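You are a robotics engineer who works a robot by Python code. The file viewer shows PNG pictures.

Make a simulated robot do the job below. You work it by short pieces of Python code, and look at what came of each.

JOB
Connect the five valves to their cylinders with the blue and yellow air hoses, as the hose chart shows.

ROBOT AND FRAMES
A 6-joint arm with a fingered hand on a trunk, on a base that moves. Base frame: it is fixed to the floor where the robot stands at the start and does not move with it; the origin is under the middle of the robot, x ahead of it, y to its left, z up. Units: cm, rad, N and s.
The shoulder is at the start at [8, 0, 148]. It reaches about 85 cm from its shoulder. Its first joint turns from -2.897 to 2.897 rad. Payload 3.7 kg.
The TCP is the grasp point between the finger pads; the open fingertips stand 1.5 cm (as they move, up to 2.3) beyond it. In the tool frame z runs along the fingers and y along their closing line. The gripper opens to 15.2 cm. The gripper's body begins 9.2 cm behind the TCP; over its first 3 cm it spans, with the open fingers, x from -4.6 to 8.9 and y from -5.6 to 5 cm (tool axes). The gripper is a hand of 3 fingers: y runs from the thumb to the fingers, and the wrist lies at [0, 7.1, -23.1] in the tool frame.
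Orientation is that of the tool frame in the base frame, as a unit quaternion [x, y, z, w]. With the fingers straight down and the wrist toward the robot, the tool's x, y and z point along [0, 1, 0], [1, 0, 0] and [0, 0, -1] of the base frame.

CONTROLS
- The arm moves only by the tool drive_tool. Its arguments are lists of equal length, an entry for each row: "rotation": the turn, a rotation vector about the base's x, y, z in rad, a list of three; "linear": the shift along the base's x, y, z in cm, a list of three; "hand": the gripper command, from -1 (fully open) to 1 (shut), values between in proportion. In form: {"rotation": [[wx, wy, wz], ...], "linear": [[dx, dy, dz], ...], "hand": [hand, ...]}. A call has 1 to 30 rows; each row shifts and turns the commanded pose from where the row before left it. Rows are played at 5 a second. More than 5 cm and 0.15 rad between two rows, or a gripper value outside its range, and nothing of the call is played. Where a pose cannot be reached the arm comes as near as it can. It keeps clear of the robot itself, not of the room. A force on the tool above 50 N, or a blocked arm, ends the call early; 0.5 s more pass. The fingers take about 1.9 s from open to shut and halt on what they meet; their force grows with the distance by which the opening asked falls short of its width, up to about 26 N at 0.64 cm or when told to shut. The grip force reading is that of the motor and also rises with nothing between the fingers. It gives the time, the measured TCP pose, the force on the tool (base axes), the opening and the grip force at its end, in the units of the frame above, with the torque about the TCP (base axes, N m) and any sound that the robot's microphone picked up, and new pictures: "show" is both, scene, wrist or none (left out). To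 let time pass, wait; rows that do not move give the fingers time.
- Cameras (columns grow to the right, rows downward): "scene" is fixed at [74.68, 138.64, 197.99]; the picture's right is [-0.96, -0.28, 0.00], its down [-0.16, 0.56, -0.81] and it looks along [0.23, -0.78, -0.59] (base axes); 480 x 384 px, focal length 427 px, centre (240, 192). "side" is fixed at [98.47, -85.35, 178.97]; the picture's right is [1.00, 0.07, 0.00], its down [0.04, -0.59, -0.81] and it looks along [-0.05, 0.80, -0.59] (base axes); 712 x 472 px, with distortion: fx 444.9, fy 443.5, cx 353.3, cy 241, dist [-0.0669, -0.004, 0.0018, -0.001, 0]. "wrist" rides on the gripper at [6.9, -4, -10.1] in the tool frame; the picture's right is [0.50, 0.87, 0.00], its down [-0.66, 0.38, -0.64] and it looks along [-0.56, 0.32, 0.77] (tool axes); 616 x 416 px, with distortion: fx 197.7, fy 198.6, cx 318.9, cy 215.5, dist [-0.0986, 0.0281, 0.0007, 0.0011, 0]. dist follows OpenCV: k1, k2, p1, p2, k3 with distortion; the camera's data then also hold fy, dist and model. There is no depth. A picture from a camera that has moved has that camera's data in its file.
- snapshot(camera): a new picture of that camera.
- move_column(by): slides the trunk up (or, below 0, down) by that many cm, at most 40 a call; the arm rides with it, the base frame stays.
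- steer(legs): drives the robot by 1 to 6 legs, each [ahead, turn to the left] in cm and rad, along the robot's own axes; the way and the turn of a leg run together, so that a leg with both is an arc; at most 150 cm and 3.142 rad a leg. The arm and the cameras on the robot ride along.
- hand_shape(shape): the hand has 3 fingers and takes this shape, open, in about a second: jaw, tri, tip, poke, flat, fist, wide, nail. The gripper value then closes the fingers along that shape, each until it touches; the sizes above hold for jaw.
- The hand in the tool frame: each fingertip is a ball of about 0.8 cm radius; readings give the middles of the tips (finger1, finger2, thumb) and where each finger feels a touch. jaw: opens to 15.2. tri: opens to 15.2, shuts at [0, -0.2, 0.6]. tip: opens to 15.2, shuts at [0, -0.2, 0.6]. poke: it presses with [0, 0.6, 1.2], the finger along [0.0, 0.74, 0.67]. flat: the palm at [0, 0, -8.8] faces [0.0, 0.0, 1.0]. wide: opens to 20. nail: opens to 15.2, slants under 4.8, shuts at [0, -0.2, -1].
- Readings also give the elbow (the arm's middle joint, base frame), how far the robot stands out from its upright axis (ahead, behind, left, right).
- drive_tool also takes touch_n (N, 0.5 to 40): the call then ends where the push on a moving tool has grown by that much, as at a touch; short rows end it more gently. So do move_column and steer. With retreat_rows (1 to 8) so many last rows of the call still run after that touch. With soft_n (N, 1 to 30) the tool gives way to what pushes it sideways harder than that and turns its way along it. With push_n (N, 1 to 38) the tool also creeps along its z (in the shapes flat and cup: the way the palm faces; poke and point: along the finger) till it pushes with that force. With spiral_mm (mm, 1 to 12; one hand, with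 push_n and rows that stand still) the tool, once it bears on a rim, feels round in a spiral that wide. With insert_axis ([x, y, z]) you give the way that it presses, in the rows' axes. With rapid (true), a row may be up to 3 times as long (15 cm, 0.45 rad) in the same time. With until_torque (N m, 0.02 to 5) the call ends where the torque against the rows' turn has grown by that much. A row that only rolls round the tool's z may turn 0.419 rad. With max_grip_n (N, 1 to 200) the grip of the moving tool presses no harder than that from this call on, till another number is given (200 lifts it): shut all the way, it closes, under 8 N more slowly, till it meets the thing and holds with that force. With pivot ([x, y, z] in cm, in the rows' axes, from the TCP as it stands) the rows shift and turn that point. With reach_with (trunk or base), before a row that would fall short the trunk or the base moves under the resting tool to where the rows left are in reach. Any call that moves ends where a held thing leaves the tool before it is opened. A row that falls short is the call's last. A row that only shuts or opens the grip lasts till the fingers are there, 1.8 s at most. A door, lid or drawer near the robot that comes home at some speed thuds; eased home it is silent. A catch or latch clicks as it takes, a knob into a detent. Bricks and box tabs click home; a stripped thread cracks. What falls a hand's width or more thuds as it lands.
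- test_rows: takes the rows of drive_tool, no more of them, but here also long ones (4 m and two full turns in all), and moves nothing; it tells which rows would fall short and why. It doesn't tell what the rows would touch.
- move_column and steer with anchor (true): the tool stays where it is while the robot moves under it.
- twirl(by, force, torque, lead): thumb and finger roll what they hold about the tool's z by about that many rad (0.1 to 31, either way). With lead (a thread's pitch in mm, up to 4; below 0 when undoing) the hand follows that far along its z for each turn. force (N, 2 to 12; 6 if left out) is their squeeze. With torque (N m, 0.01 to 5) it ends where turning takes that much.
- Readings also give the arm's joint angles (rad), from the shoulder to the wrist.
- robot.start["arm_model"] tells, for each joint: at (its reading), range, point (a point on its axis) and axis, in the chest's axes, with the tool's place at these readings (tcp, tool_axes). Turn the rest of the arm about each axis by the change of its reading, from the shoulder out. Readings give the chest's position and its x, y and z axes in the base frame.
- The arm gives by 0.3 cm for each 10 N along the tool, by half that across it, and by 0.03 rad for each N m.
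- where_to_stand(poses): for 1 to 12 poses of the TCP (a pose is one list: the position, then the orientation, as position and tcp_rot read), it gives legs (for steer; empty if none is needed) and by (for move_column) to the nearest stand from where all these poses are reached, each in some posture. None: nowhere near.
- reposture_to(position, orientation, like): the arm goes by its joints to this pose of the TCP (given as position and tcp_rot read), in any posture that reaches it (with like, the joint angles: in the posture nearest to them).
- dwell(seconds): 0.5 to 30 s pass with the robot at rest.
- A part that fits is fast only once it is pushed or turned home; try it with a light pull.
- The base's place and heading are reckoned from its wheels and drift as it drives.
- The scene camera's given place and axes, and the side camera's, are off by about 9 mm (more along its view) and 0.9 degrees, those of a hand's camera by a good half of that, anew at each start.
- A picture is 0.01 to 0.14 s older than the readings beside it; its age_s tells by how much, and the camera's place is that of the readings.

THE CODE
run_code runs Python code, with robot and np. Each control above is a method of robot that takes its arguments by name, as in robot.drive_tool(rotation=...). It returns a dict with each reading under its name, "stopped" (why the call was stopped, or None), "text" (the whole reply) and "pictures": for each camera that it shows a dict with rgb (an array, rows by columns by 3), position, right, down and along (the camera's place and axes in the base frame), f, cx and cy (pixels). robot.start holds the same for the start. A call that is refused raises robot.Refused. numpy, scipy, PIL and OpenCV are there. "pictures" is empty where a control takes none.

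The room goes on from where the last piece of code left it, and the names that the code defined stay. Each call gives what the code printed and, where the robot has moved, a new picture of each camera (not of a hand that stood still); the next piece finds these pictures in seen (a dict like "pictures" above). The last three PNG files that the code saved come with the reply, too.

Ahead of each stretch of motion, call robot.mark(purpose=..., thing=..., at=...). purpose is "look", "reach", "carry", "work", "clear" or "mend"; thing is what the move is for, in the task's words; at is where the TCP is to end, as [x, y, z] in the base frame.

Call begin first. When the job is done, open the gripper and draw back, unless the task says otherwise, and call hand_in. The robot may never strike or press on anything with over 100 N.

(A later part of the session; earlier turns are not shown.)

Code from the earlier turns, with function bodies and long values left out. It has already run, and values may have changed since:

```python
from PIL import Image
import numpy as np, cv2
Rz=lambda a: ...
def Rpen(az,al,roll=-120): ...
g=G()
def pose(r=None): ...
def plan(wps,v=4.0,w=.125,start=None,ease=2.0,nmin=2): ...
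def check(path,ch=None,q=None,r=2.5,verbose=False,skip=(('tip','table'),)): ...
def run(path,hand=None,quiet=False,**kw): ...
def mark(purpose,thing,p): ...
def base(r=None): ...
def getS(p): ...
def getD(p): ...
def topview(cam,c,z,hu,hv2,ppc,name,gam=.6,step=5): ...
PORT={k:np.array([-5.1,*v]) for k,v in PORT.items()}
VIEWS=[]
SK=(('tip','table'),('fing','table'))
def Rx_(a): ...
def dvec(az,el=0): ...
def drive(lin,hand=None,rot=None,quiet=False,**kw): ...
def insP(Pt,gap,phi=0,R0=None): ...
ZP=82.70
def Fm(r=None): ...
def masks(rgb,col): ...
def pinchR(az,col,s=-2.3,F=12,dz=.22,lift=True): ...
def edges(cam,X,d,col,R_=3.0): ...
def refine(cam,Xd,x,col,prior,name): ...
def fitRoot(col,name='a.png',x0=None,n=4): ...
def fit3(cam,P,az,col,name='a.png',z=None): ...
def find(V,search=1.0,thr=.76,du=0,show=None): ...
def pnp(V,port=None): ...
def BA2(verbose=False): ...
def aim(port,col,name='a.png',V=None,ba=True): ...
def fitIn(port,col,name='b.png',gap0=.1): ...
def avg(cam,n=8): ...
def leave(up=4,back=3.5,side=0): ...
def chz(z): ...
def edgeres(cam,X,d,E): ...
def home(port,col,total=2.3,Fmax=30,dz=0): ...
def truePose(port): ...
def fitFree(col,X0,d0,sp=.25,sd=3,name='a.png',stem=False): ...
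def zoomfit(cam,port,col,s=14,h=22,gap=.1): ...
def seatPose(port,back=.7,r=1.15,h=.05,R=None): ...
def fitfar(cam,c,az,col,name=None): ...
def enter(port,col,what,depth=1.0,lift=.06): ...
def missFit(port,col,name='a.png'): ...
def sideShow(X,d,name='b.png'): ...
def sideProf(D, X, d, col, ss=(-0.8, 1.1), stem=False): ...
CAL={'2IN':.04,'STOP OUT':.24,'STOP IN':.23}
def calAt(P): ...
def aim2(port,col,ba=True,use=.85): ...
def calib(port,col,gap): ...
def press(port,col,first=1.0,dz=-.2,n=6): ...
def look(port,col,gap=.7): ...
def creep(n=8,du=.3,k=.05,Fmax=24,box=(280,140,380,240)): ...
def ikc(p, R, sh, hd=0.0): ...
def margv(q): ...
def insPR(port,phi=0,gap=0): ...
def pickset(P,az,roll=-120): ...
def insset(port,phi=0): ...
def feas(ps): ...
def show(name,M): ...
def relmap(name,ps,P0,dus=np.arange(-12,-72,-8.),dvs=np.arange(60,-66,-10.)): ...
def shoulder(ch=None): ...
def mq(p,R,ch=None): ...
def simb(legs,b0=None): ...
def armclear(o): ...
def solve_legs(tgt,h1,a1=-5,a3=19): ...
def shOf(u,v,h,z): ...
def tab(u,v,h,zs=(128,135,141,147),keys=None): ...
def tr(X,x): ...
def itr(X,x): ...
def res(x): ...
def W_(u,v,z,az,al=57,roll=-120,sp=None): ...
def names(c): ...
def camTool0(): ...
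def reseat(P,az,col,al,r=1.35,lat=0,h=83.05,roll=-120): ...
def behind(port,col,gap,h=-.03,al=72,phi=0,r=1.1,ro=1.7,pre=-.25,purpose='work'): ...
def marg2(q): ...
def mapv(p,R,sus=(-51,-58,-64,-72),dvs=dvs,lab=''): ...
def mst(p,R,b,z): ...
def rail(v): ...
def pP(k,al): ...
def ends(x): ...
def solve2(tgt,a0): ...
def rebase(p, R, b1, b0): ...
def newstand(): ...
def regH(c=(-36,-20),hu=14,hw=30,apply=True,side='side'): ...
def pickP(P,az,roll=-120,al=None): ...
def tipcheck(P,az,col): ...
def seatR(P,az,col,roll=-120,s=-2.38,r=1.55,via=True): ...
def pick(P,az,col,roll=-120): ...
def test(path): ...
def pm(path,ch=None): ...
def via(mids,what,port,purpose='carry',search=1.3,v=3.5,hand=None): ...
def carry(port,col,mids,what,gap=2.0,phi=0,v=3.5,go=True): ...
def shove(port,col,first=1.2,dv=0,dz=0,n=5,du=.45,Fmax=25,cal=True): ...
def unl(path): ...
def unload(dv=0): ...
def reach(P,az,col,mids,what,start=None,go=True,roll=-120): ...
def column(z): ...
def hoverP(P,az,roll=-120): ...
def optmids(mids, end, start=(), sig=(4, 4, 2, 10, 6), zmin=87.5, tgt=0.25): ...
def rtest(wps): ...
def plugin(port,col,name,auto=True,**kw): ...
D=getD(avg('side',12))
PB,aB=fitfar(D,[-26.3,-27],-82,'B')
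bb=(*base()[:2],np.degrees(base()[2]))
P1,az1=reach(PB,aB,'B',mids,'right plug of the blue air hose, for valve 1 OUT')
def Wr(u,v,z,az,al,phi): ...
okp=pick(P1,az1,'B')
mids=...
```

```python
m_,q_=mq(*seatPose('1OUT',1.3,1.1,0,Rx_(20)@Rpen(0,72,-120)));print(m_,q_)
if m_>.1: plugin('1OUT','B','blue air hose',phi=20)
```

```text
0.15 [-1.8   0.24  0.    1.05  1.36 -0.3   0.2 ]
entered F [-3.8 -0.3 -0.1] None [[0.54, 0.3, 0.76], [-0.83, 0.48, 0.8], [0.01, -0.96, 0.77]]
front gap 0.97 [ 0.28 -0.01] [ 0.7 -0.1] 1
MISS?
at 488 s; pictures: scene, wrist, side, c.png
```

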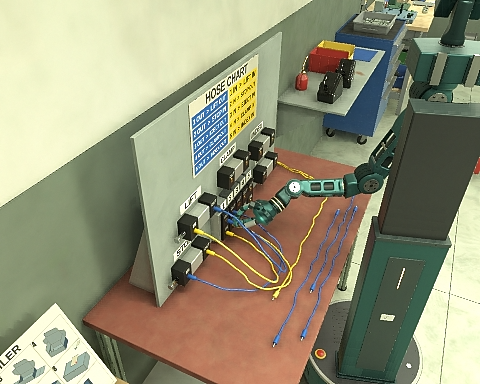

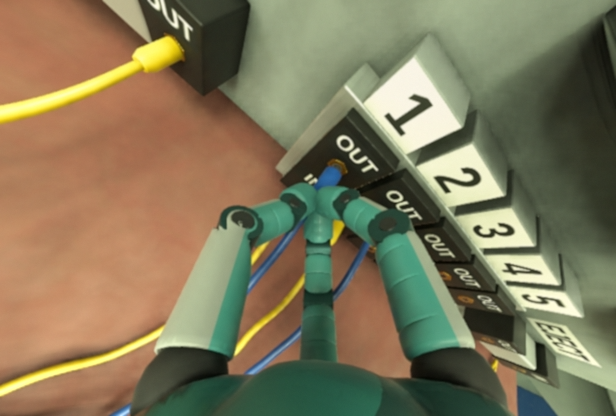

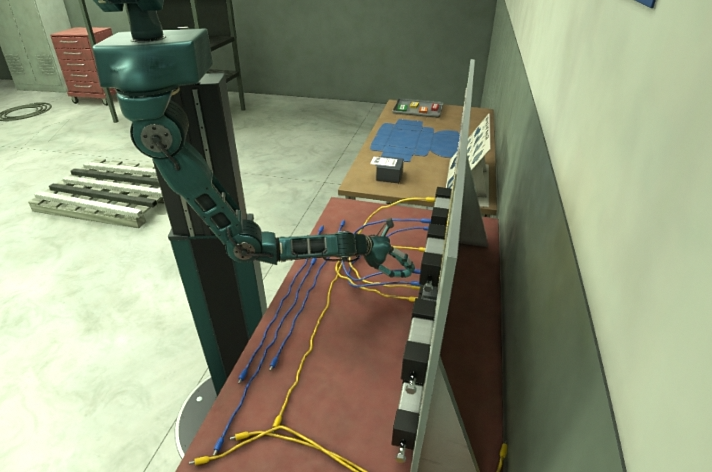

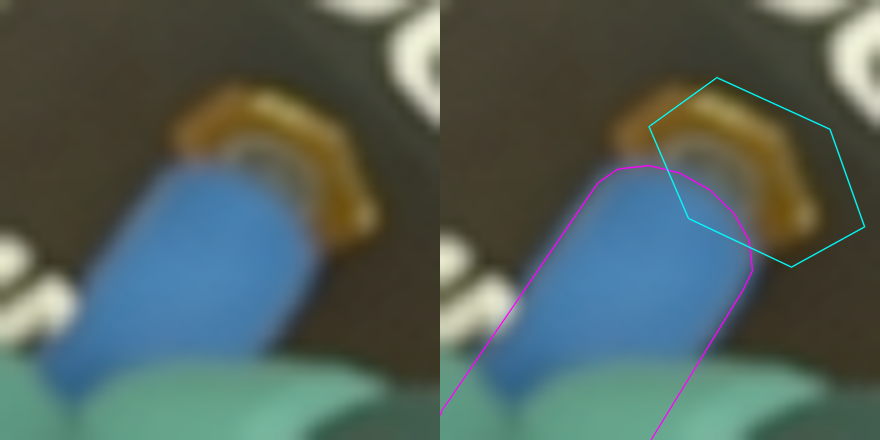

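```python
pnp0=pnp
def pnp(V,port=None):
    if V['tag']=='tp' or V['tag'].endswith(' in'):
        e,r=pnp0(V,port)
        if len(r)<3 or r.max()>.9 or np.abs(e[3:]-g.elast[3:]).max()>.25: return g.elast,r*0
        return e,r
    e,r=pnp0(V,port)
    if port is not None: g.elast=e
    return e,r
g.elast=pnp0(VIEWS[-1],'1OUT')[0];print(VIEWS[-1]['tag'],g.elast)
def finish(port,col,gap,auto=True,**kw):
    rel,Xw,dw=behind(port,col,np.clip(gap,.55,.8),**kw);g.rel=rel;m=(rel[1]+rel[2])/2;dv=np.clip(-.6*m[1]-.3*(pose()[0][1]-PORT[port][1]+.6*np.sin(np.radians(kw.get('phi',0)))),-.15,.15);dz=np.clip(-.5*(m[2]+.02),-.1,.1)
    if auto and abs(m[1])<.3 and abs(m[2])<.25 and -1.5<m[0]<-.7 and rel[0][0]<-.3: return shove(port,col,first=.3-m[0],dv=dv,dz=dz)
    print('not pushed yet',m);return False
def plugin(port,col,name,auto=True,**kw):
    gap,F=enter(port,col,name+' into '+port,depth=.85)
    if not(gap<.95 and -F[0]<9): print('MISS?');return False
    return finish(port,col,gap,auto,**kw)
gap=fitIn('1OUT','B','c.png',.6)
if gap<.95: finish('1OUT','B',gap,phi=17,al=70)
```

```text
1OUT [ 0.   -0.    0.    0.01  0.01  0.01]
front gap 0.70 [ 0.03 -0.  ] [0.4 0.1] 0
step [-0.38 -0.01 -0.61] turn [-0.06 -0.27 -0.05] (0.19, array([-1.8 ,  0.26,  0.  ,  1.07,  1.08, -0.34,  0.46]))
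[(1.6, 'tip', 'valves'), (3.0, 'fing', 'valves'), (6.9, 'tip', 'panel')]
[-4.81 -0.18  0.63] [0.4 0.8 0. ] 12.4 [[0.18, 0.07, 0.2], [-0.83, 0.5, 0.43], [0.09, -1.06, 0.6]]
free fit [ 0.   -0.02  0.02] [0.6 0.5]
tips rel. rear [[-0.98, -0.16, 0.71], [-1.0, -0.79, -0.21], [-0.82, 0.95, 0.28]] dir [1.   0.01 0.01] rear-port [-3.7  -0.04 -0.  ] side 0.04 (125) cal 0.09
[-9.65 11.22 92.73] [-15.7  -0.2   1.5] 10.4 [[0.18, 0.07, 0.2], [-0.83, 0.5, 0.43], [0.02, -1.12, 0.47]] [True, False, False] None None
[-9.41 10.94 92.66] [-22.4  -0.5   3.4] 4.8 [[0.1, 0.11, 0.02], [-0.95, 0.48, 0.52], [0.02, -1.12, 0.47]] [True, True, True] None None
front gap 0.62 [ 0.02 -0.01] [-1.3  0.2] 0
at 495 s; pictures: scene, wrist, side, c.png, a.png, b.png
```

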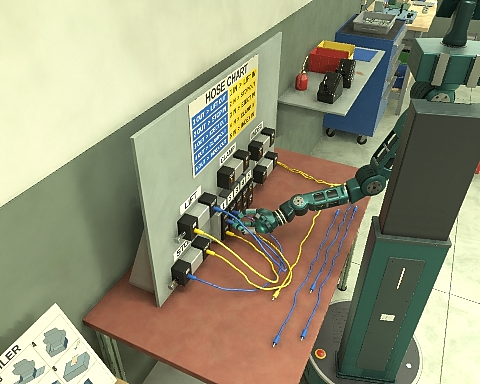

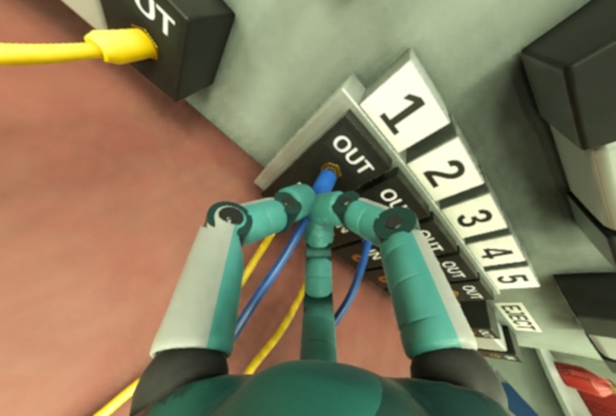

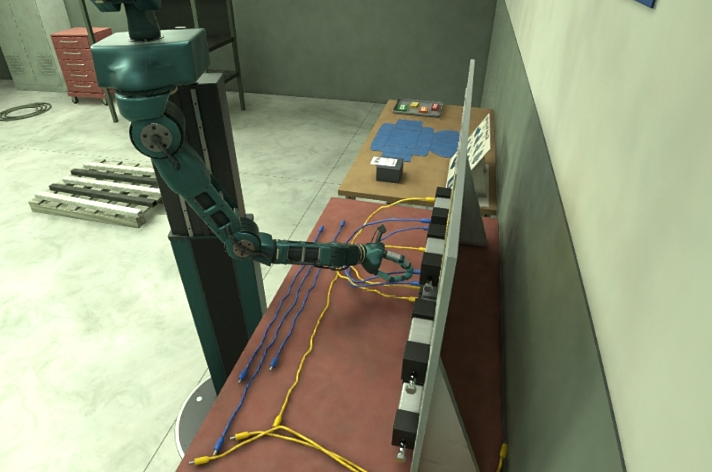

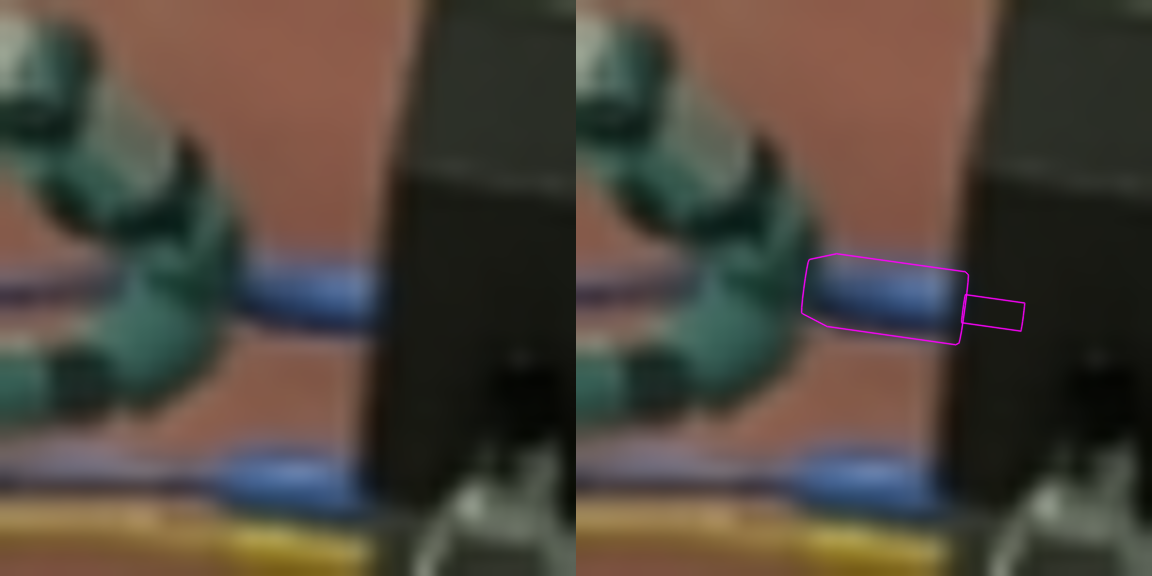

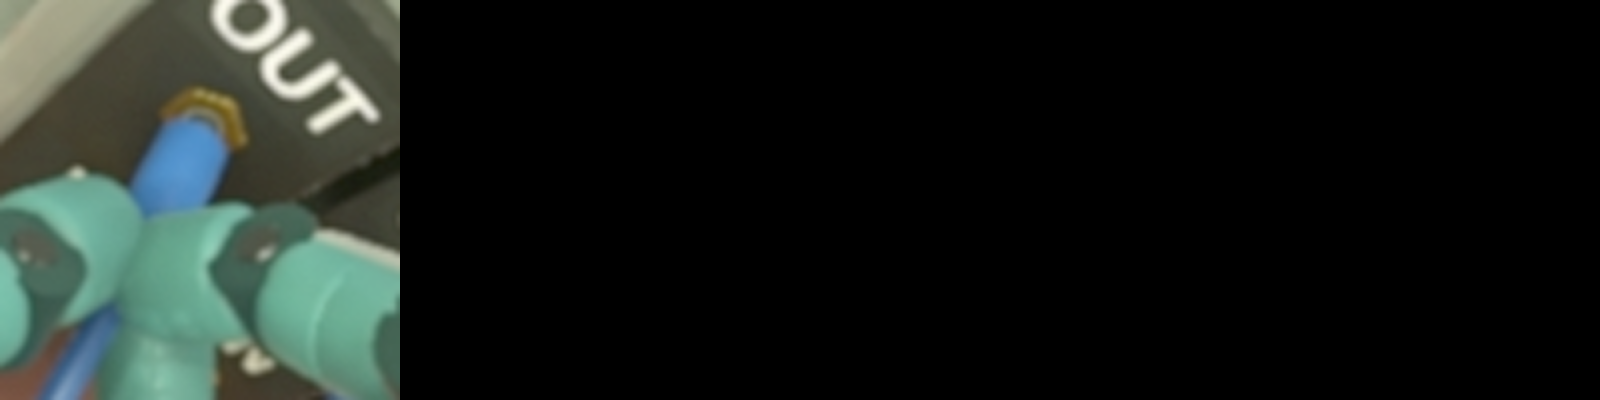

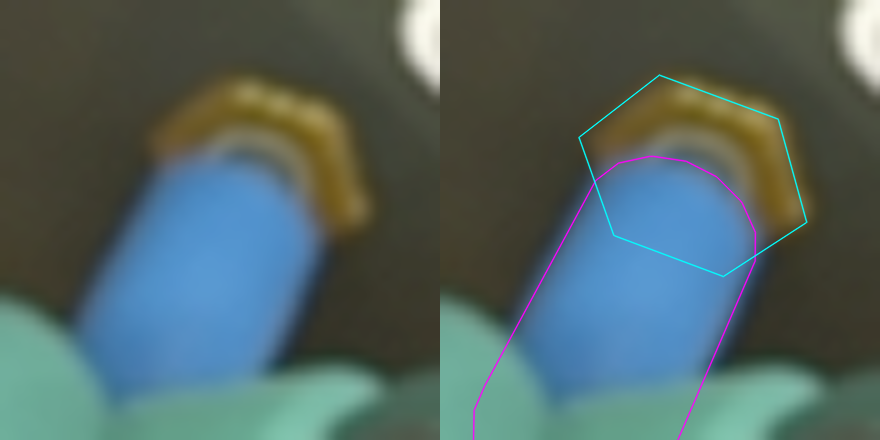

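```python
def creep(n=8,du=.3,k=.075,Fmax=24,box=(280,140,380,240)):
    heard=None;Fp=0;F=Fm()
    for i in range(n):
        side=np.hypot(F[1],F[2]);a=du if side<1.2 else du/2 if side<2 else 0.
        if -F[0]>Fmax-4: a=min(a,.2)
        r=drive([[a,np.clip(k*F[1],-.2,.2),np.clip(k*F[2],-.25,.25)],[0,0,0],[0,0,0]],quiet=True);F=Fm();heard=r.get('heard');Fp=max(Fp,-F[0])
        print(pose()[0],F.round(1),r['finger_force'],r['fingertips'],[a is not None for a in r.get('touch') or []],heard,r['stopped'])
        if r['stopped'] or heard or -F[0]>Fmax or np.hypot(F[1],F[2])>4.5 or -F[0]<Fp-6 or pose()[0][0]>-8.3: break
    return heard
def done(port,col,heard,cal=True):
    gap=fitIn(port,col)
    if heard and 'snap' in str(heard):
        g.filled.add(port)
        if cal:
            o,s=calib(port,col,.05)
            if s>45 and abs(o-calAt(PORT[port]))<.2: CAL[port]=o
        print('LATCHED',port,len(g.filled),sorted(g.filled))
    return heard
done('1OUT','B',creep(4,.35,Fmax=27),cal=False)
```

```text
[-9.43 11.1  92.93] [-19.5   0.2   0.8] 5.3 [[0.1, 0.11, 0.02], [-0.95, 0.48, 0.52], [0.02, -1.12, 0.47]] [True, True, True] None None
[-9.03 11.21 92.99] [-21.6  -0.4   1.9] 4.7 [[0.08, 0.01, 0.01], [-0.95, 0.48, 0.52], [0.02, -1.12, 0.47]] [True, True, True] None None
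[-8.9  11.11 93.22] [-18.    1.5   1.5] 4.9 [[0.08, 0.01, 0.01], [-0.95, 0.48, 0.52], [0.02, -1.12, 0.47]] [True, True, True] snap None
front gap 0.14 [ 0.04 -0.02] [-1.  -0.2] 1
LATCHED 1OUT 8 ['1IN', '1OUT', '2IN', '2OUT', 'LIFT IN', 'LIFT OUT', 'STOP IN', 'STOP OUT']
at 497 s; pictures: scene, wrist, side, b.png
```

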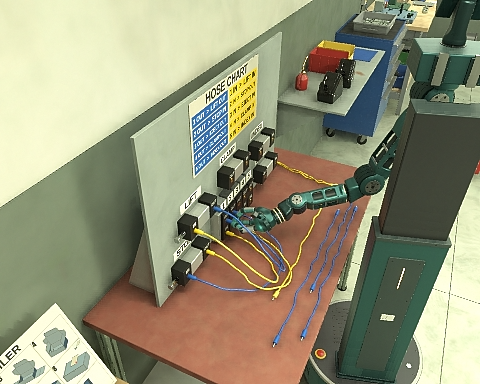

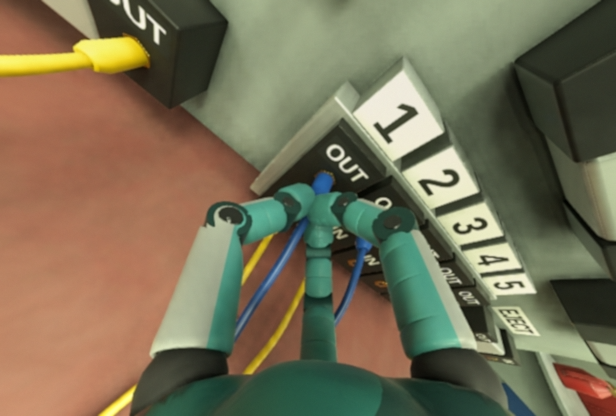

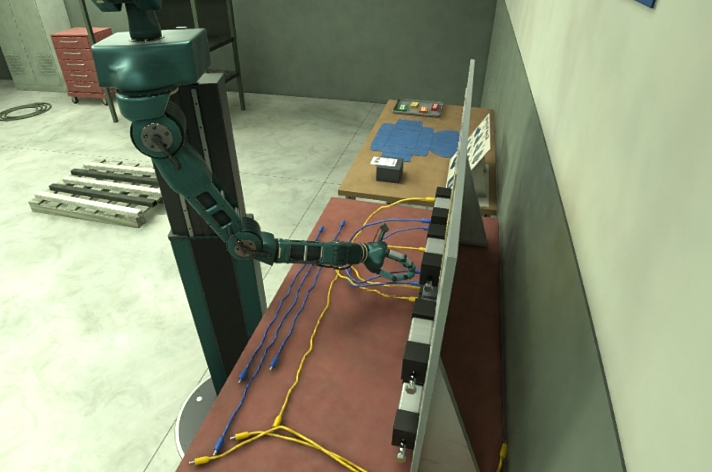

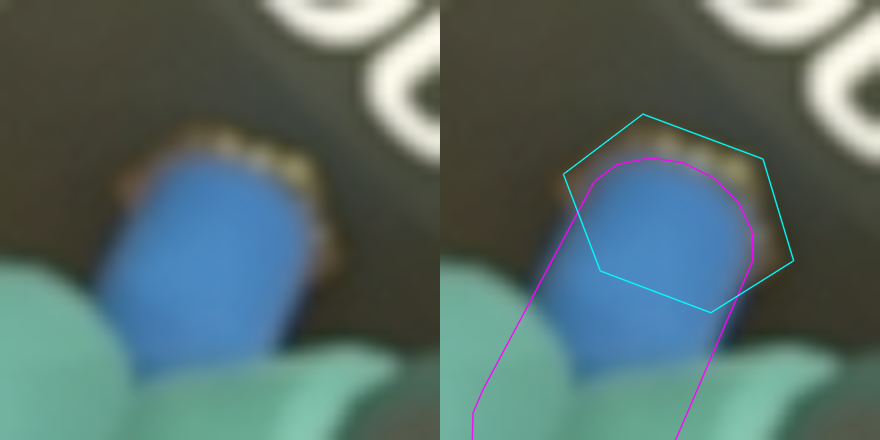

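```python
Dp=avg('side',20);D=getD(Dp);S_=getS(avg('scene',20))
Image.fromarray(cv2.resize((255*(Dp['rgb'][395:472,180:400]/255.)**.7).astype(np.uint8),None,fx=7,fy=7,interpolation=cv2.INTER_CUBIC)).save('a.png')
Image.fromarray(cv2.resize((255*(Dp['rgb'][380:472,380:530]/255.)**.6).astype(np.uint8),None,fx=7,fy=7,interpolation=cv2.INTER_CUBIC)).save('b.png')
topview(D,[-15,-42],82.5,37,22,14,'c.png')
```

```text
at 497 s; pictures: a.png, b.png, c.png
```

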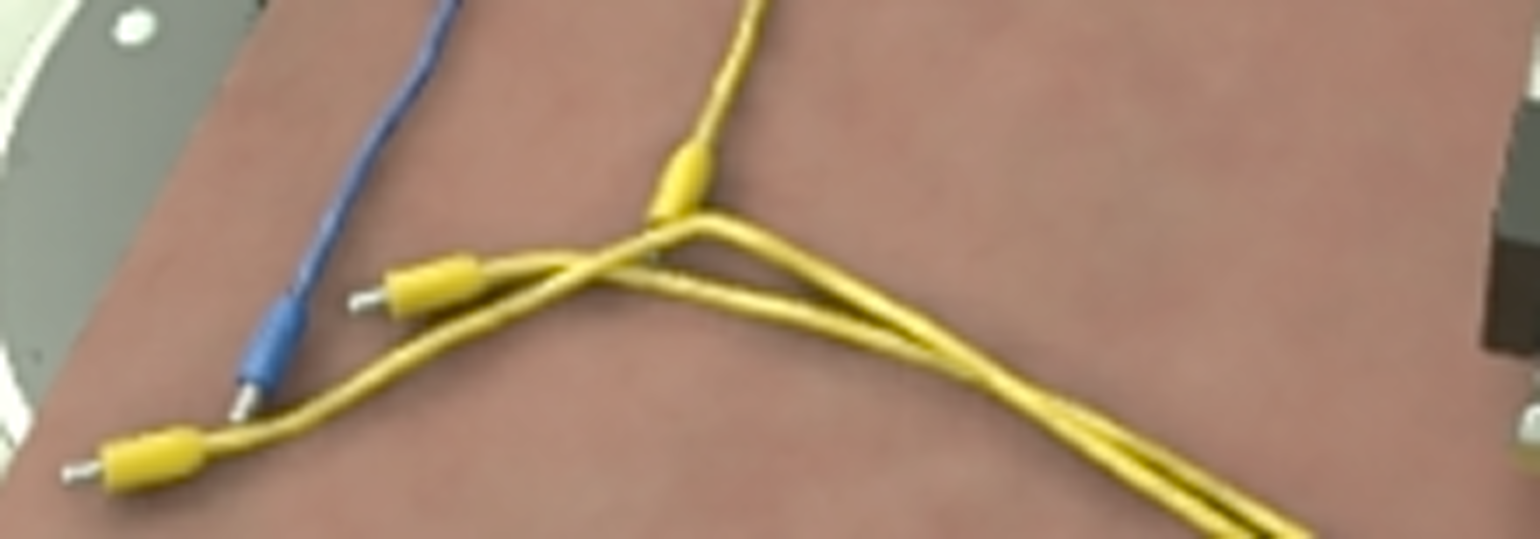

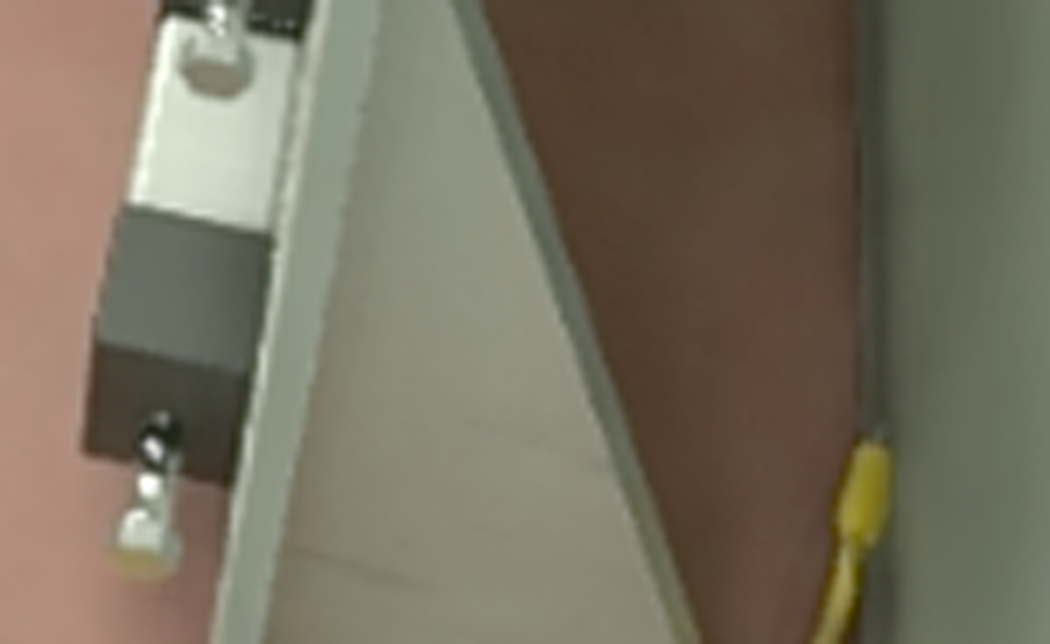

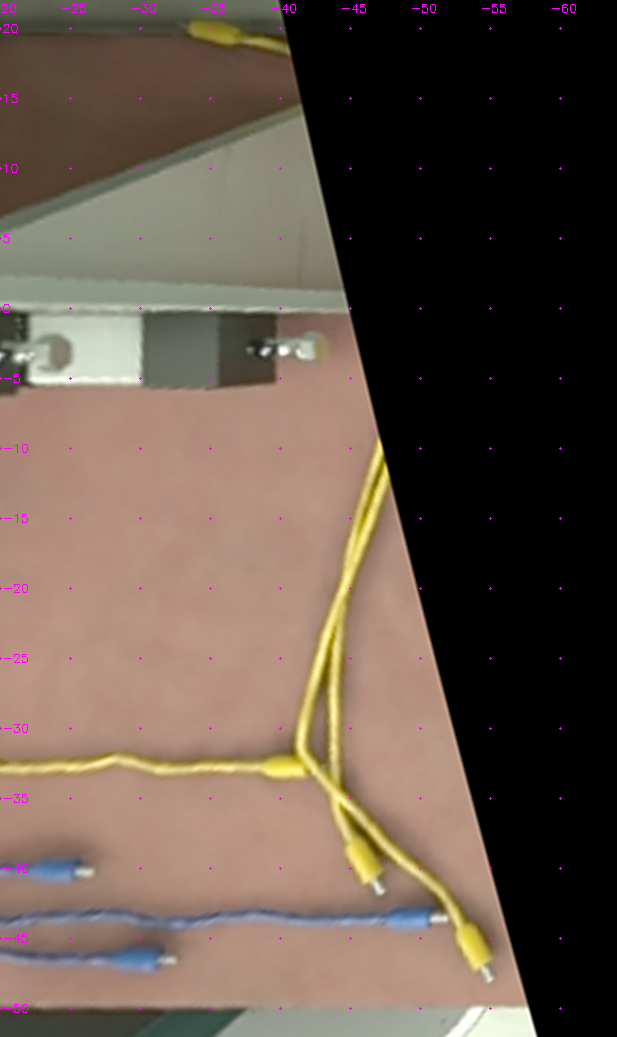

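```python
def unload(dv=0,phi=0):
    p0,R0=pose();return [(p0+[-.7,0,.15],R0,.8),(p0+[-2.5,dv,3.4],Rx_(phi)@Rpen(0,66,-120),2.5)]
PY,aY=np.array([-32.69,-40.13,ZP]),-91
mids=[Wr(-18,5,99,-8,58,14),W_(-26,-16,95,-55,53)]
P1,az1=reach(PY,aY,'Y',mids,'right plug of the yellow air hose, for EJECT IN',start=unload(-1.,17))
D=getD(avg('side',12));topview(D,[-28,15],82.5,22,35,16,'b.png')
```

```text
rows 24 ikerr 0.01 dq 0.24 jmargin 0.54 q_end [-1.18 -0.16  0.    1.65 -0.49 -0.88  2.46] [(1.6, 'tip', 'valves', 0), (3.0, 'fing', 'valves', 0), (6.9, 'tip', 'panel', 0)]
margin min 0.21 at 1/24, end 0.37, largest joint step 0.24, q1 -1.80..-1.18
pick margin 0.43 [-1.06 -0.12  0.    1.49 -0.46 -0.72  2.39] [(4.9, 'palm', 'table'), (9.9, 'flange', 'table')]
t 502.1 stop None p [-32.6  -34.62  87.23] F [0.12 0.94 0.1 ] w 1.53 gf 0.1 {"joints allow a turn about the tool's z of": [0.175, -1.92], 'stops so far': 1}
   off target [1.13 0.01 0.23] ang 0.016
fit3 [-32.52 -40.49  82.7 ] az -89.4 rms 0.23 [72, 10, 14]
at 502 s; pictures: scene, wrist, side, a.png, b.png
```

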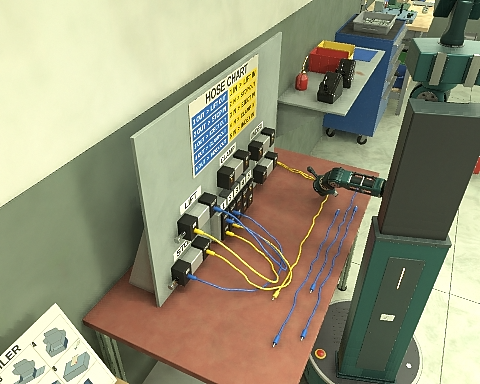

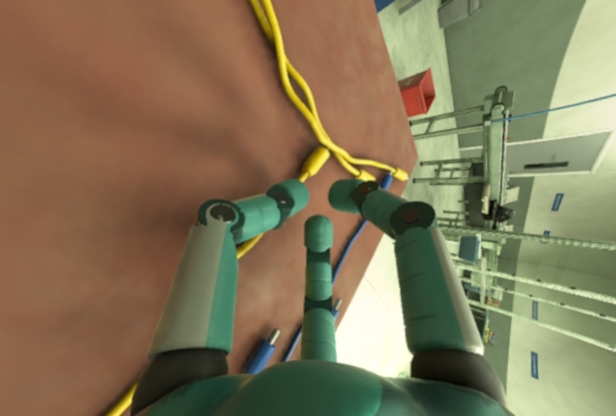

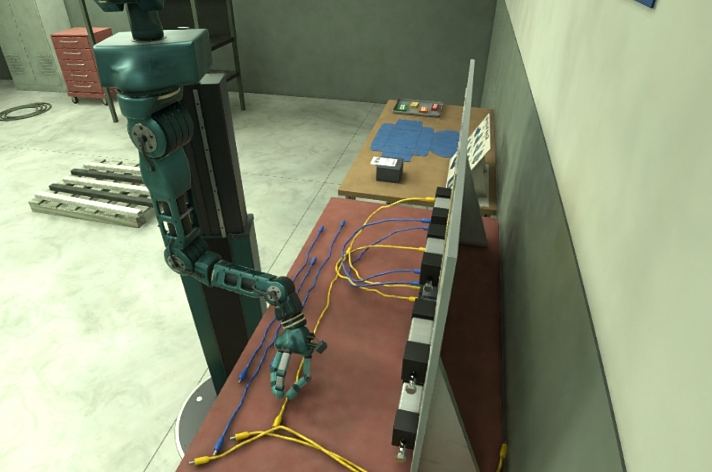

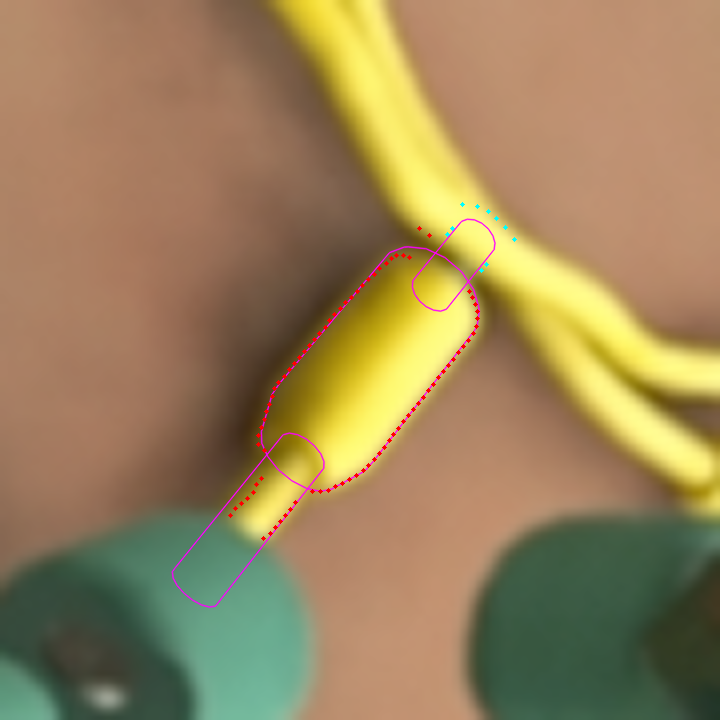

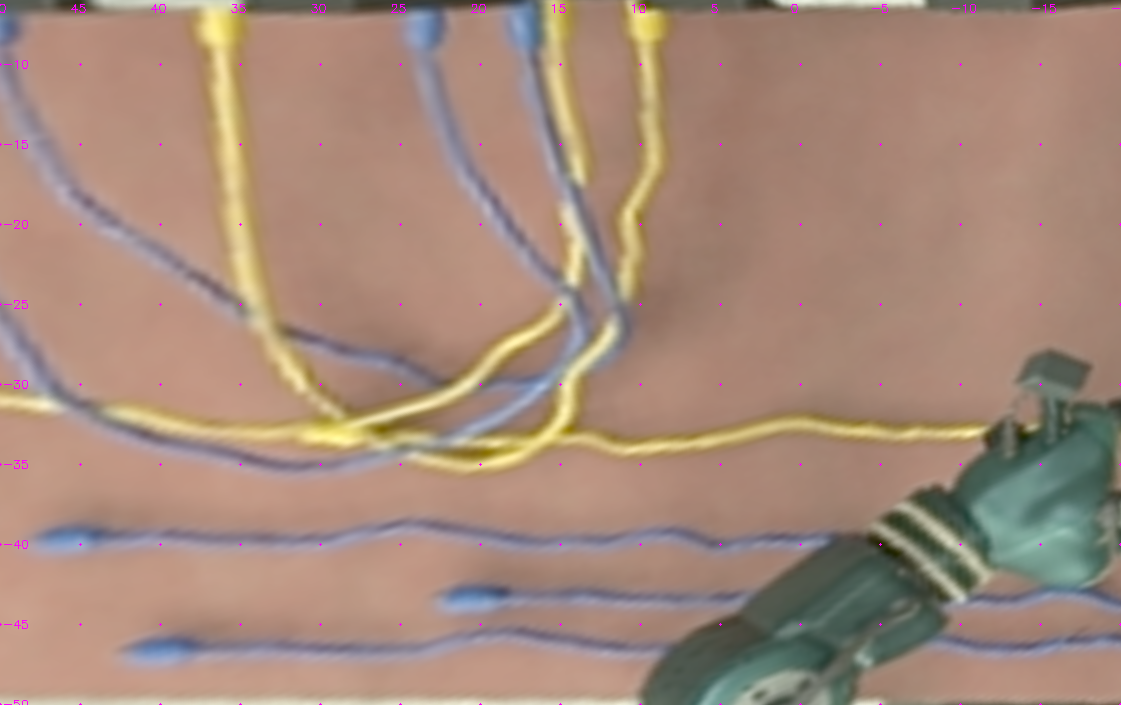

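```python
def pick(P,az,col,roll=-120,back=0):
    P,az=seatR(P,az,col,roll);tc=[t for t in (g.r.get('touch') or []) if t is not None];knuckle=any(t[2]<-.3 for t in tc)
    if abs(g.off[1])<.5 and abs(g.off[0]+2.35)<.7 and g.th.max()<(83.0 if knuckle else 83.2):
        pinchR(az,col,s=-2.38,dz=.18,lift=False);d=-back*dvec(az)
        drive([d*.2+[0,0,.4],d*.5+[0,0,.15],d*.3+[0,0,.7]] if back else [[0,0,.4],[0,0,.6]]);print(g.r['fingertips']);fitRoot(col);print(g.plug,g.rms);return True
    print('NOT PINCHED');g.P,g.az=P,az;return False
okp=pick(P1,az1,'Y',back=1.6)
for w in [W_(-27,-58,90,-80,53),W_(-18,-50,93,-40,54),insP(PORT['EJECT IN'],2),pP('EJECT IN',72)]: print(mq(*w))
```

```text
rows 6 ikerr 0.01 dq 0.07 jmargin 0.54 q_end [-1.03 -0.14  0.    1.52 -0.41 -0.7   2.31] [(5.0, 'palm', 'table', 6), (10.1, 'flange', 'table', 6), (10.2, 'cam', 'table', 6)]
   r [1.56 1.59 1.48] z [0.68 0.58 0.59] touch [None, None, [-0.5, -1.63, 1.63]]
fit3 [-32.32 -40.35  82.7 ] az -90.3 rms 0.36 [57, 12, 20]
pinch s -2.13 lat -0.17 h [82.87 82.88]
t 505.9 stop None p [-32.25 -37.95  83.92] F [0.17 1.67 5.3 ] w 0.0 gf 4.8 {'mean force': [0.2, 0.77, 4.69], 'touch': [[0.27, 0.16, 1.34], None, None], "joints allow a turn about the tool's z of": [0.349, -5.76], 'stops so far': 1}
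[[0.67, 0.37, 0.54], [-0.89, 0.56, 0.81], [0.03, -1.0, 0.75]] [84.2  83.04 83.09]
t 507.0 stop None p [-32.28 -36.25  84.99] F [ 0.39  0.59 -1.2 ] w 0.0 gf 5.2 {"joints allow a turn about the tool's z of": [0.349, -5.76], 'stops so far': 1}
[[0.47, 0.33, 0.6], [-0.89, 0.56, 0.81], [0.03, -1.0, 0.75]]
root: ahead 0.90 lat -0.08 up -0.16 yaw -0.1 pitch 1.3 rms 0.34 [52, 17, 4] tip [1.84 1.2  5.02]
(array([0.57, 0.46, 2.86]), array([0.49, 0.28, 0.83])) 0.3352916330738314
(0.67, array([-0.48,  0.23,  0.  ,  1.31,  0.31, -0.82,  1.24]))
(0.78, array([-0.48,  0.27,  0.  ,  1.35,  0.68, -1.22,  0.56]))
(0.52, array([-0.54,  0.46,  0.  ,  0.93,  0.8 , -1.48, -0.1 ]))
(0.1, array([-0.52,  0.61,  0.  ,  0.4 ,  1.11, -1.2 , -0.64]))
at 507 s; pictures: scene, wrist, side, b.png, a.png
```

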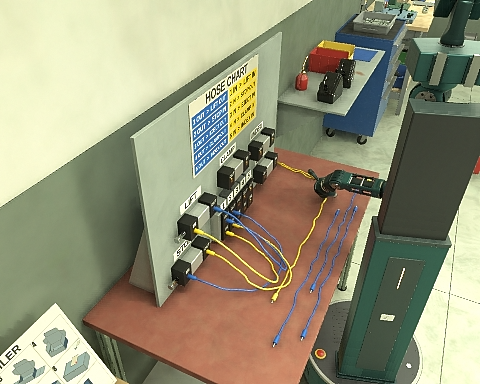

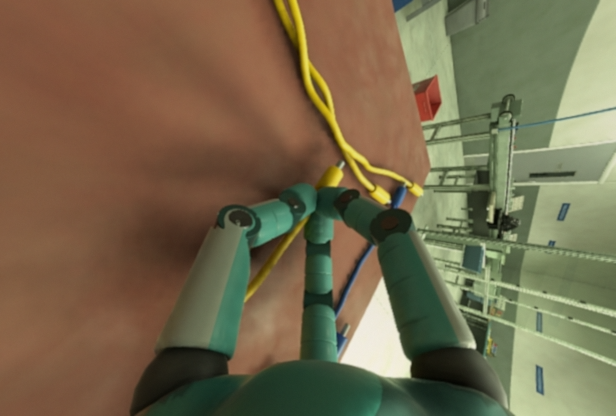

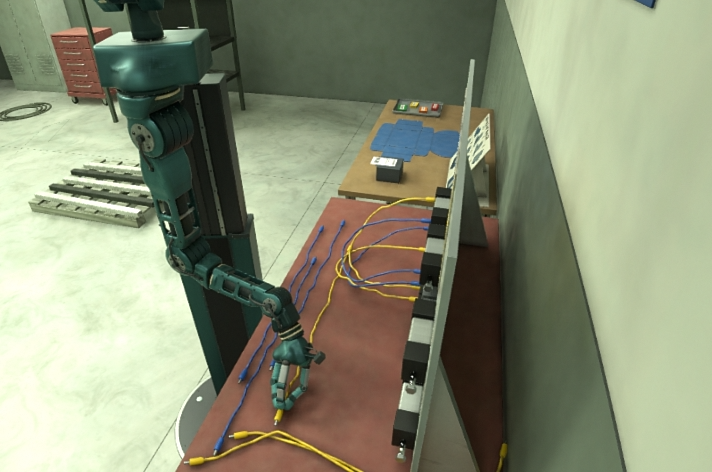

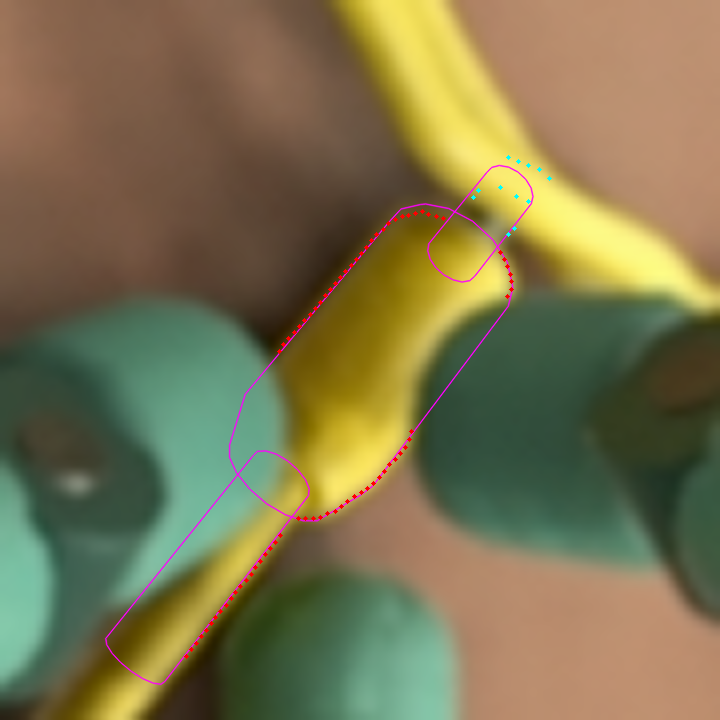

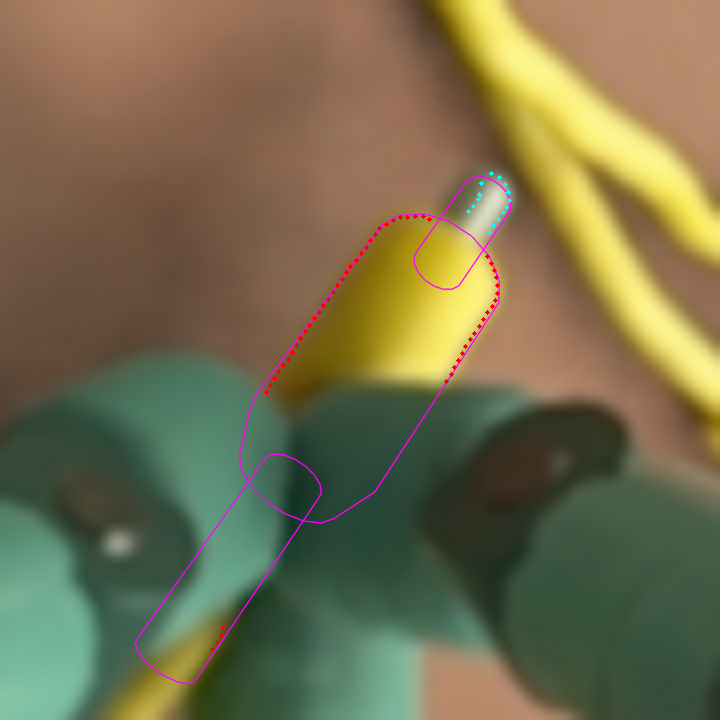

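```python
bb=(*base()[:2],np.degrees(base()[2]))
J={'EI53':pP('EJECT IN',53),'EI72':pP('EJECT IN',72),'Y2L':pickP([-33,10],90),'Y2Lh':hoverP([-33,10],90),'3IN':pP('3IN',53),'3IN72':pP('3IN',72),'B2R':pickP([-43.7,-49.5],-90),'EO72':pP('EJECT OUT',72),'B2L':pickP([-43.3,20],90),'B2Lh':hoverP([-43.3,20],90),'3OUT':pP('3OUT',53),'3O72':pP('3OUT',72),'II':pP('INDEX IN',53),'II72':pP('INDEX IN',72),'IO':pP('INDEX OUT',53),'CI':pP('CLAMP IN',53)}
for z in (137,139,141,143,145,147): print(z,{k:mst(*a[:2],bb,z) for k,a in J.items()})
```

```text
137 {'EI53': 0.37, 'EI72': 0.58, 'Y2L': -0.04, 'Y2Lh': -0.2, '3IN': 0.68, '3IN72': 0.45, 'B2R': 0.64, 'EO72': 0.74, 'B2L': 0.18, 'B2Lh': 0.03, '3OUT': 0.68, '3O72': 0.64, 'II': 0.02, 'II72': 0.31, 'IO': 0.11, 'CI': 0.17}
139 {'EI53': 0.43, 'EI72': 0.6, 'Y2L': 0.02, 'Y2Lh': -0.14, '3IN': 0.68, '3IN72': 0.38, 'B2R': 0.65, 'EO72': 0.78, 'B2L': 0.24, 'B2Lh': 0.08, '3OUT': 0.68, '3O72': 0.59, 'II': 0.06, 'II72': 0.35, 'IO': 0.16, 'CI': 0.23}
141 {'EI53': 0.5, 'EI72': 0.45, 'Y2L': 0.09, 'Y2Lh': -0.07, '3IN': 0.68, '3IN72': 0.32, 'B2R': 0.58, 'EO72': 0.83, 'B2L': 0.3, 'B2Lh': 0.14, '3OUT': 0.68, '3O72': 0.53, 'II': 0.11, 'II72': 0.39, 'IO': 0.21, 'CI': 0.29}
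143 {'EI53': 0.45, 'EI72': 0.21, 'Y2L': 0.17, 'Y2Lh': -0.0, '3IN': 0.68, '3IN72': 0.26, 'B2R': 0.5, 'EO72': 0.81, 'B2L': 0.33, 'B2Lh': 0.2, '3OUT': 0.68, '3O72': 0.46, 'II': 0.15, 'II72': 0.43, 'IO': 0.26, 'CI': 0.35}
145 {'EI53': 0.25, 'EI72': -0.12, 'Y2L': 0.26, 'Y2Lh': 0.07, '3IN': 0.63, '3IN72': 0.2, 'B2R': 0.43, 'EO72': 0.68, 'B2L': 0.33, 'B2Lh': 0.26, '3OUT': 0.68, '3O72': 0.39, 'II': 0.2, 'II72': 0.47, 'IO': 0.32, 'CI': 0.41}
147 {'EI53': -0.1, 'EI72': -0.22, 'Y2L': 0.36, 'Y2Lh': 0.15, '3IN': 0.54, '3IN72': 0.19, 'B2R': 0.36, 'EO72': 0.51, 'B2L': 0.33, 'B2Lh': 0.32, '3OUT': 0.68, '3O72': 0.33, 'II': 0.25, 'II72': 0.51, 'IO': 0.37, 'CI': 0.47}
at 507 s; pictures: none, as the robot has not moved
```

```python
path=plan([W_(-31.8,-40,89,-89,53),W_(-27,-60.5,92,-80,53)],v=3.2);check(path,r=1.2,skip=SK)
if test(path) and g.ok:
    mark('carry','yellow air hose to EJECT IN',insP(PORT['EJECT IN'],2)[0]);run(path);column(141)
    D=getD(avg('side',12));topview(D,[-28,-15],82.5,25,45,14,'a.png')
```

```text
rows 11 ikerr 0.00 dq 0.13 jmargin 0.65 q_end [-0.43  0.28  0.    1.31  0.33 -0.88  1.21] [(6.0, 'palm', 'table', 0), (11.0, 'flange', 'table', 0), (11.2, 'cam', 'table', 0)]
margin min 0.43 at 0/11, end 0.73, largest joint step 0.13, q1 -1.11..-0.43
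t 509.7 stop None p [-27.16 -60.71  92.12] F [-0.67  0.78  0.  ] w 0.0 gf 5.3 {"joints allow a turn about the tool's z of": [0.873, -5.061], 'stops so far': 1}
   off target [-0.16 -0.21  0.12] ang 0.002
chest [-64.5  -8.8 141.1] [-27.15 -60.81  89.56] None
at 511 s; pictures: scene, wrist, side, a.png
```

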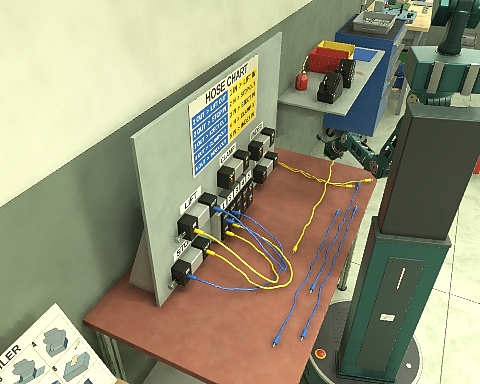

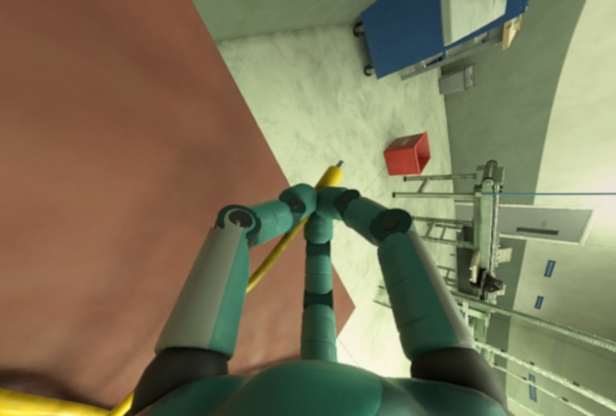

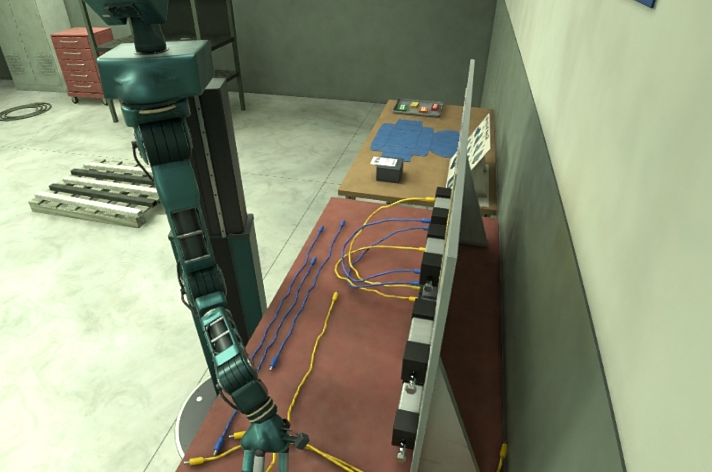

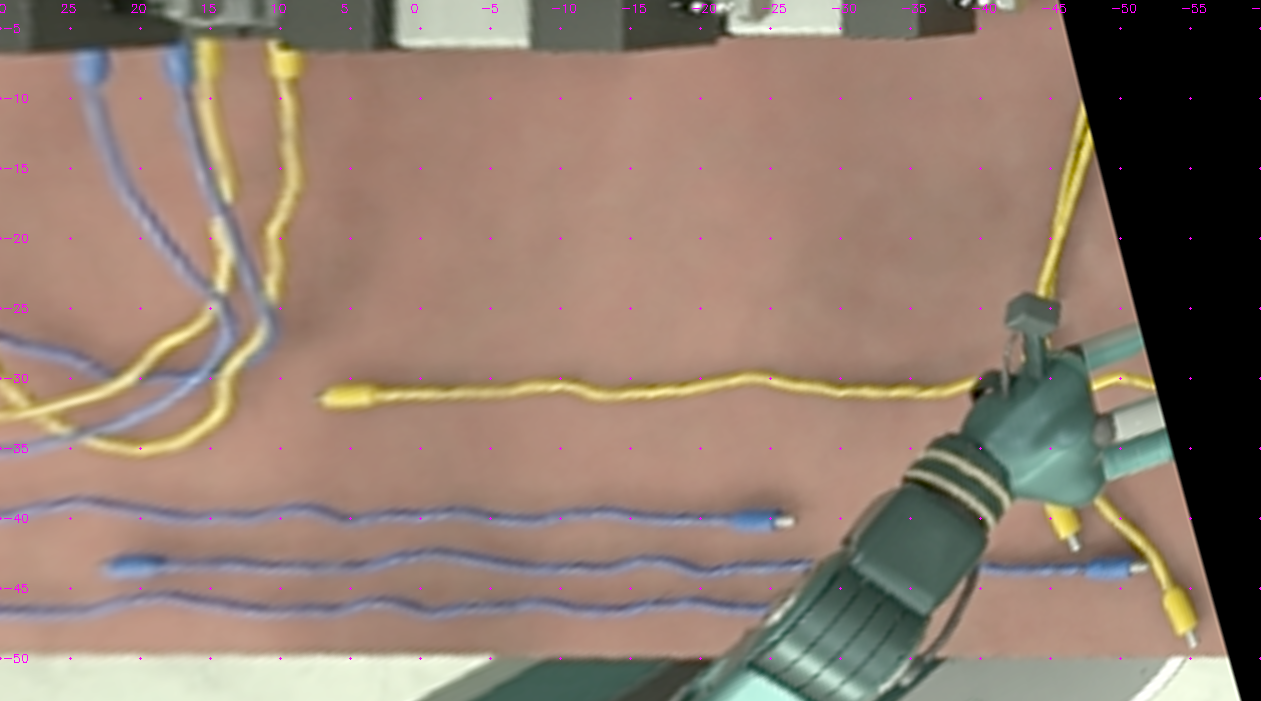

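```python
carry('EJECT IN','Y',[W_(-20,-54,94,-42,54),W_(-16,-44,94,-12,55)],'yellow air hose to EJECT IN')
```

```text
rows 16 ikerr 0.01 dq 0.11 jmargin 0.37 q_end [-0.54  0.44  0.    1.06  0.8  -1.55 -0.02] [(5.2, 'tip', 'EJECT', 16), (6.1, 'fing', 'EJECT', 16), (8.7, 'fing', 'INDEX', 16)]
margin min 0.36 at 12/16, end 0.45, largest joint step 0.11, q1 -0.54..-0.39
t 514.2 stop None p [-12.4  -39.09  90.3 ] F [0.8  0.57 0.1 ] w 0.0 gf 4.7 {"joints allow a turn about the tool's z of": [2.967, -3.142], 'stops so far': 1}
   off target [ 0.11  0.13 -0.1 ] ang 0.008
[[0.47, 0.33, 0.6], [-0.89, 0.56, 0.81], [0.03, -1.0, 0.75]]
root: ahead 0.80 lat -0.06 up -0.05 yaw 1.3 pitch 1.4 rms 0.12 [51, 17, 0] tip [1.94 1.12 4.88]
['EJECT IN'] [0.] shift [ 0.03  0.01 -0.  ] tip [ -7.2  -39.07  89.37] dir [ 1.    0.02 -0.01] to hole [ 2.1  -0.25  0.02]
side: body -0.30 (112) stem -0.29 (166) cal 0.02 -> -0.35 True
=> e [ 1.81 -0.07  0.28] dir [ 1.   -0.   -0.04]
at 514 s; pictures: scene, wrist, side, a.png, b.png
```

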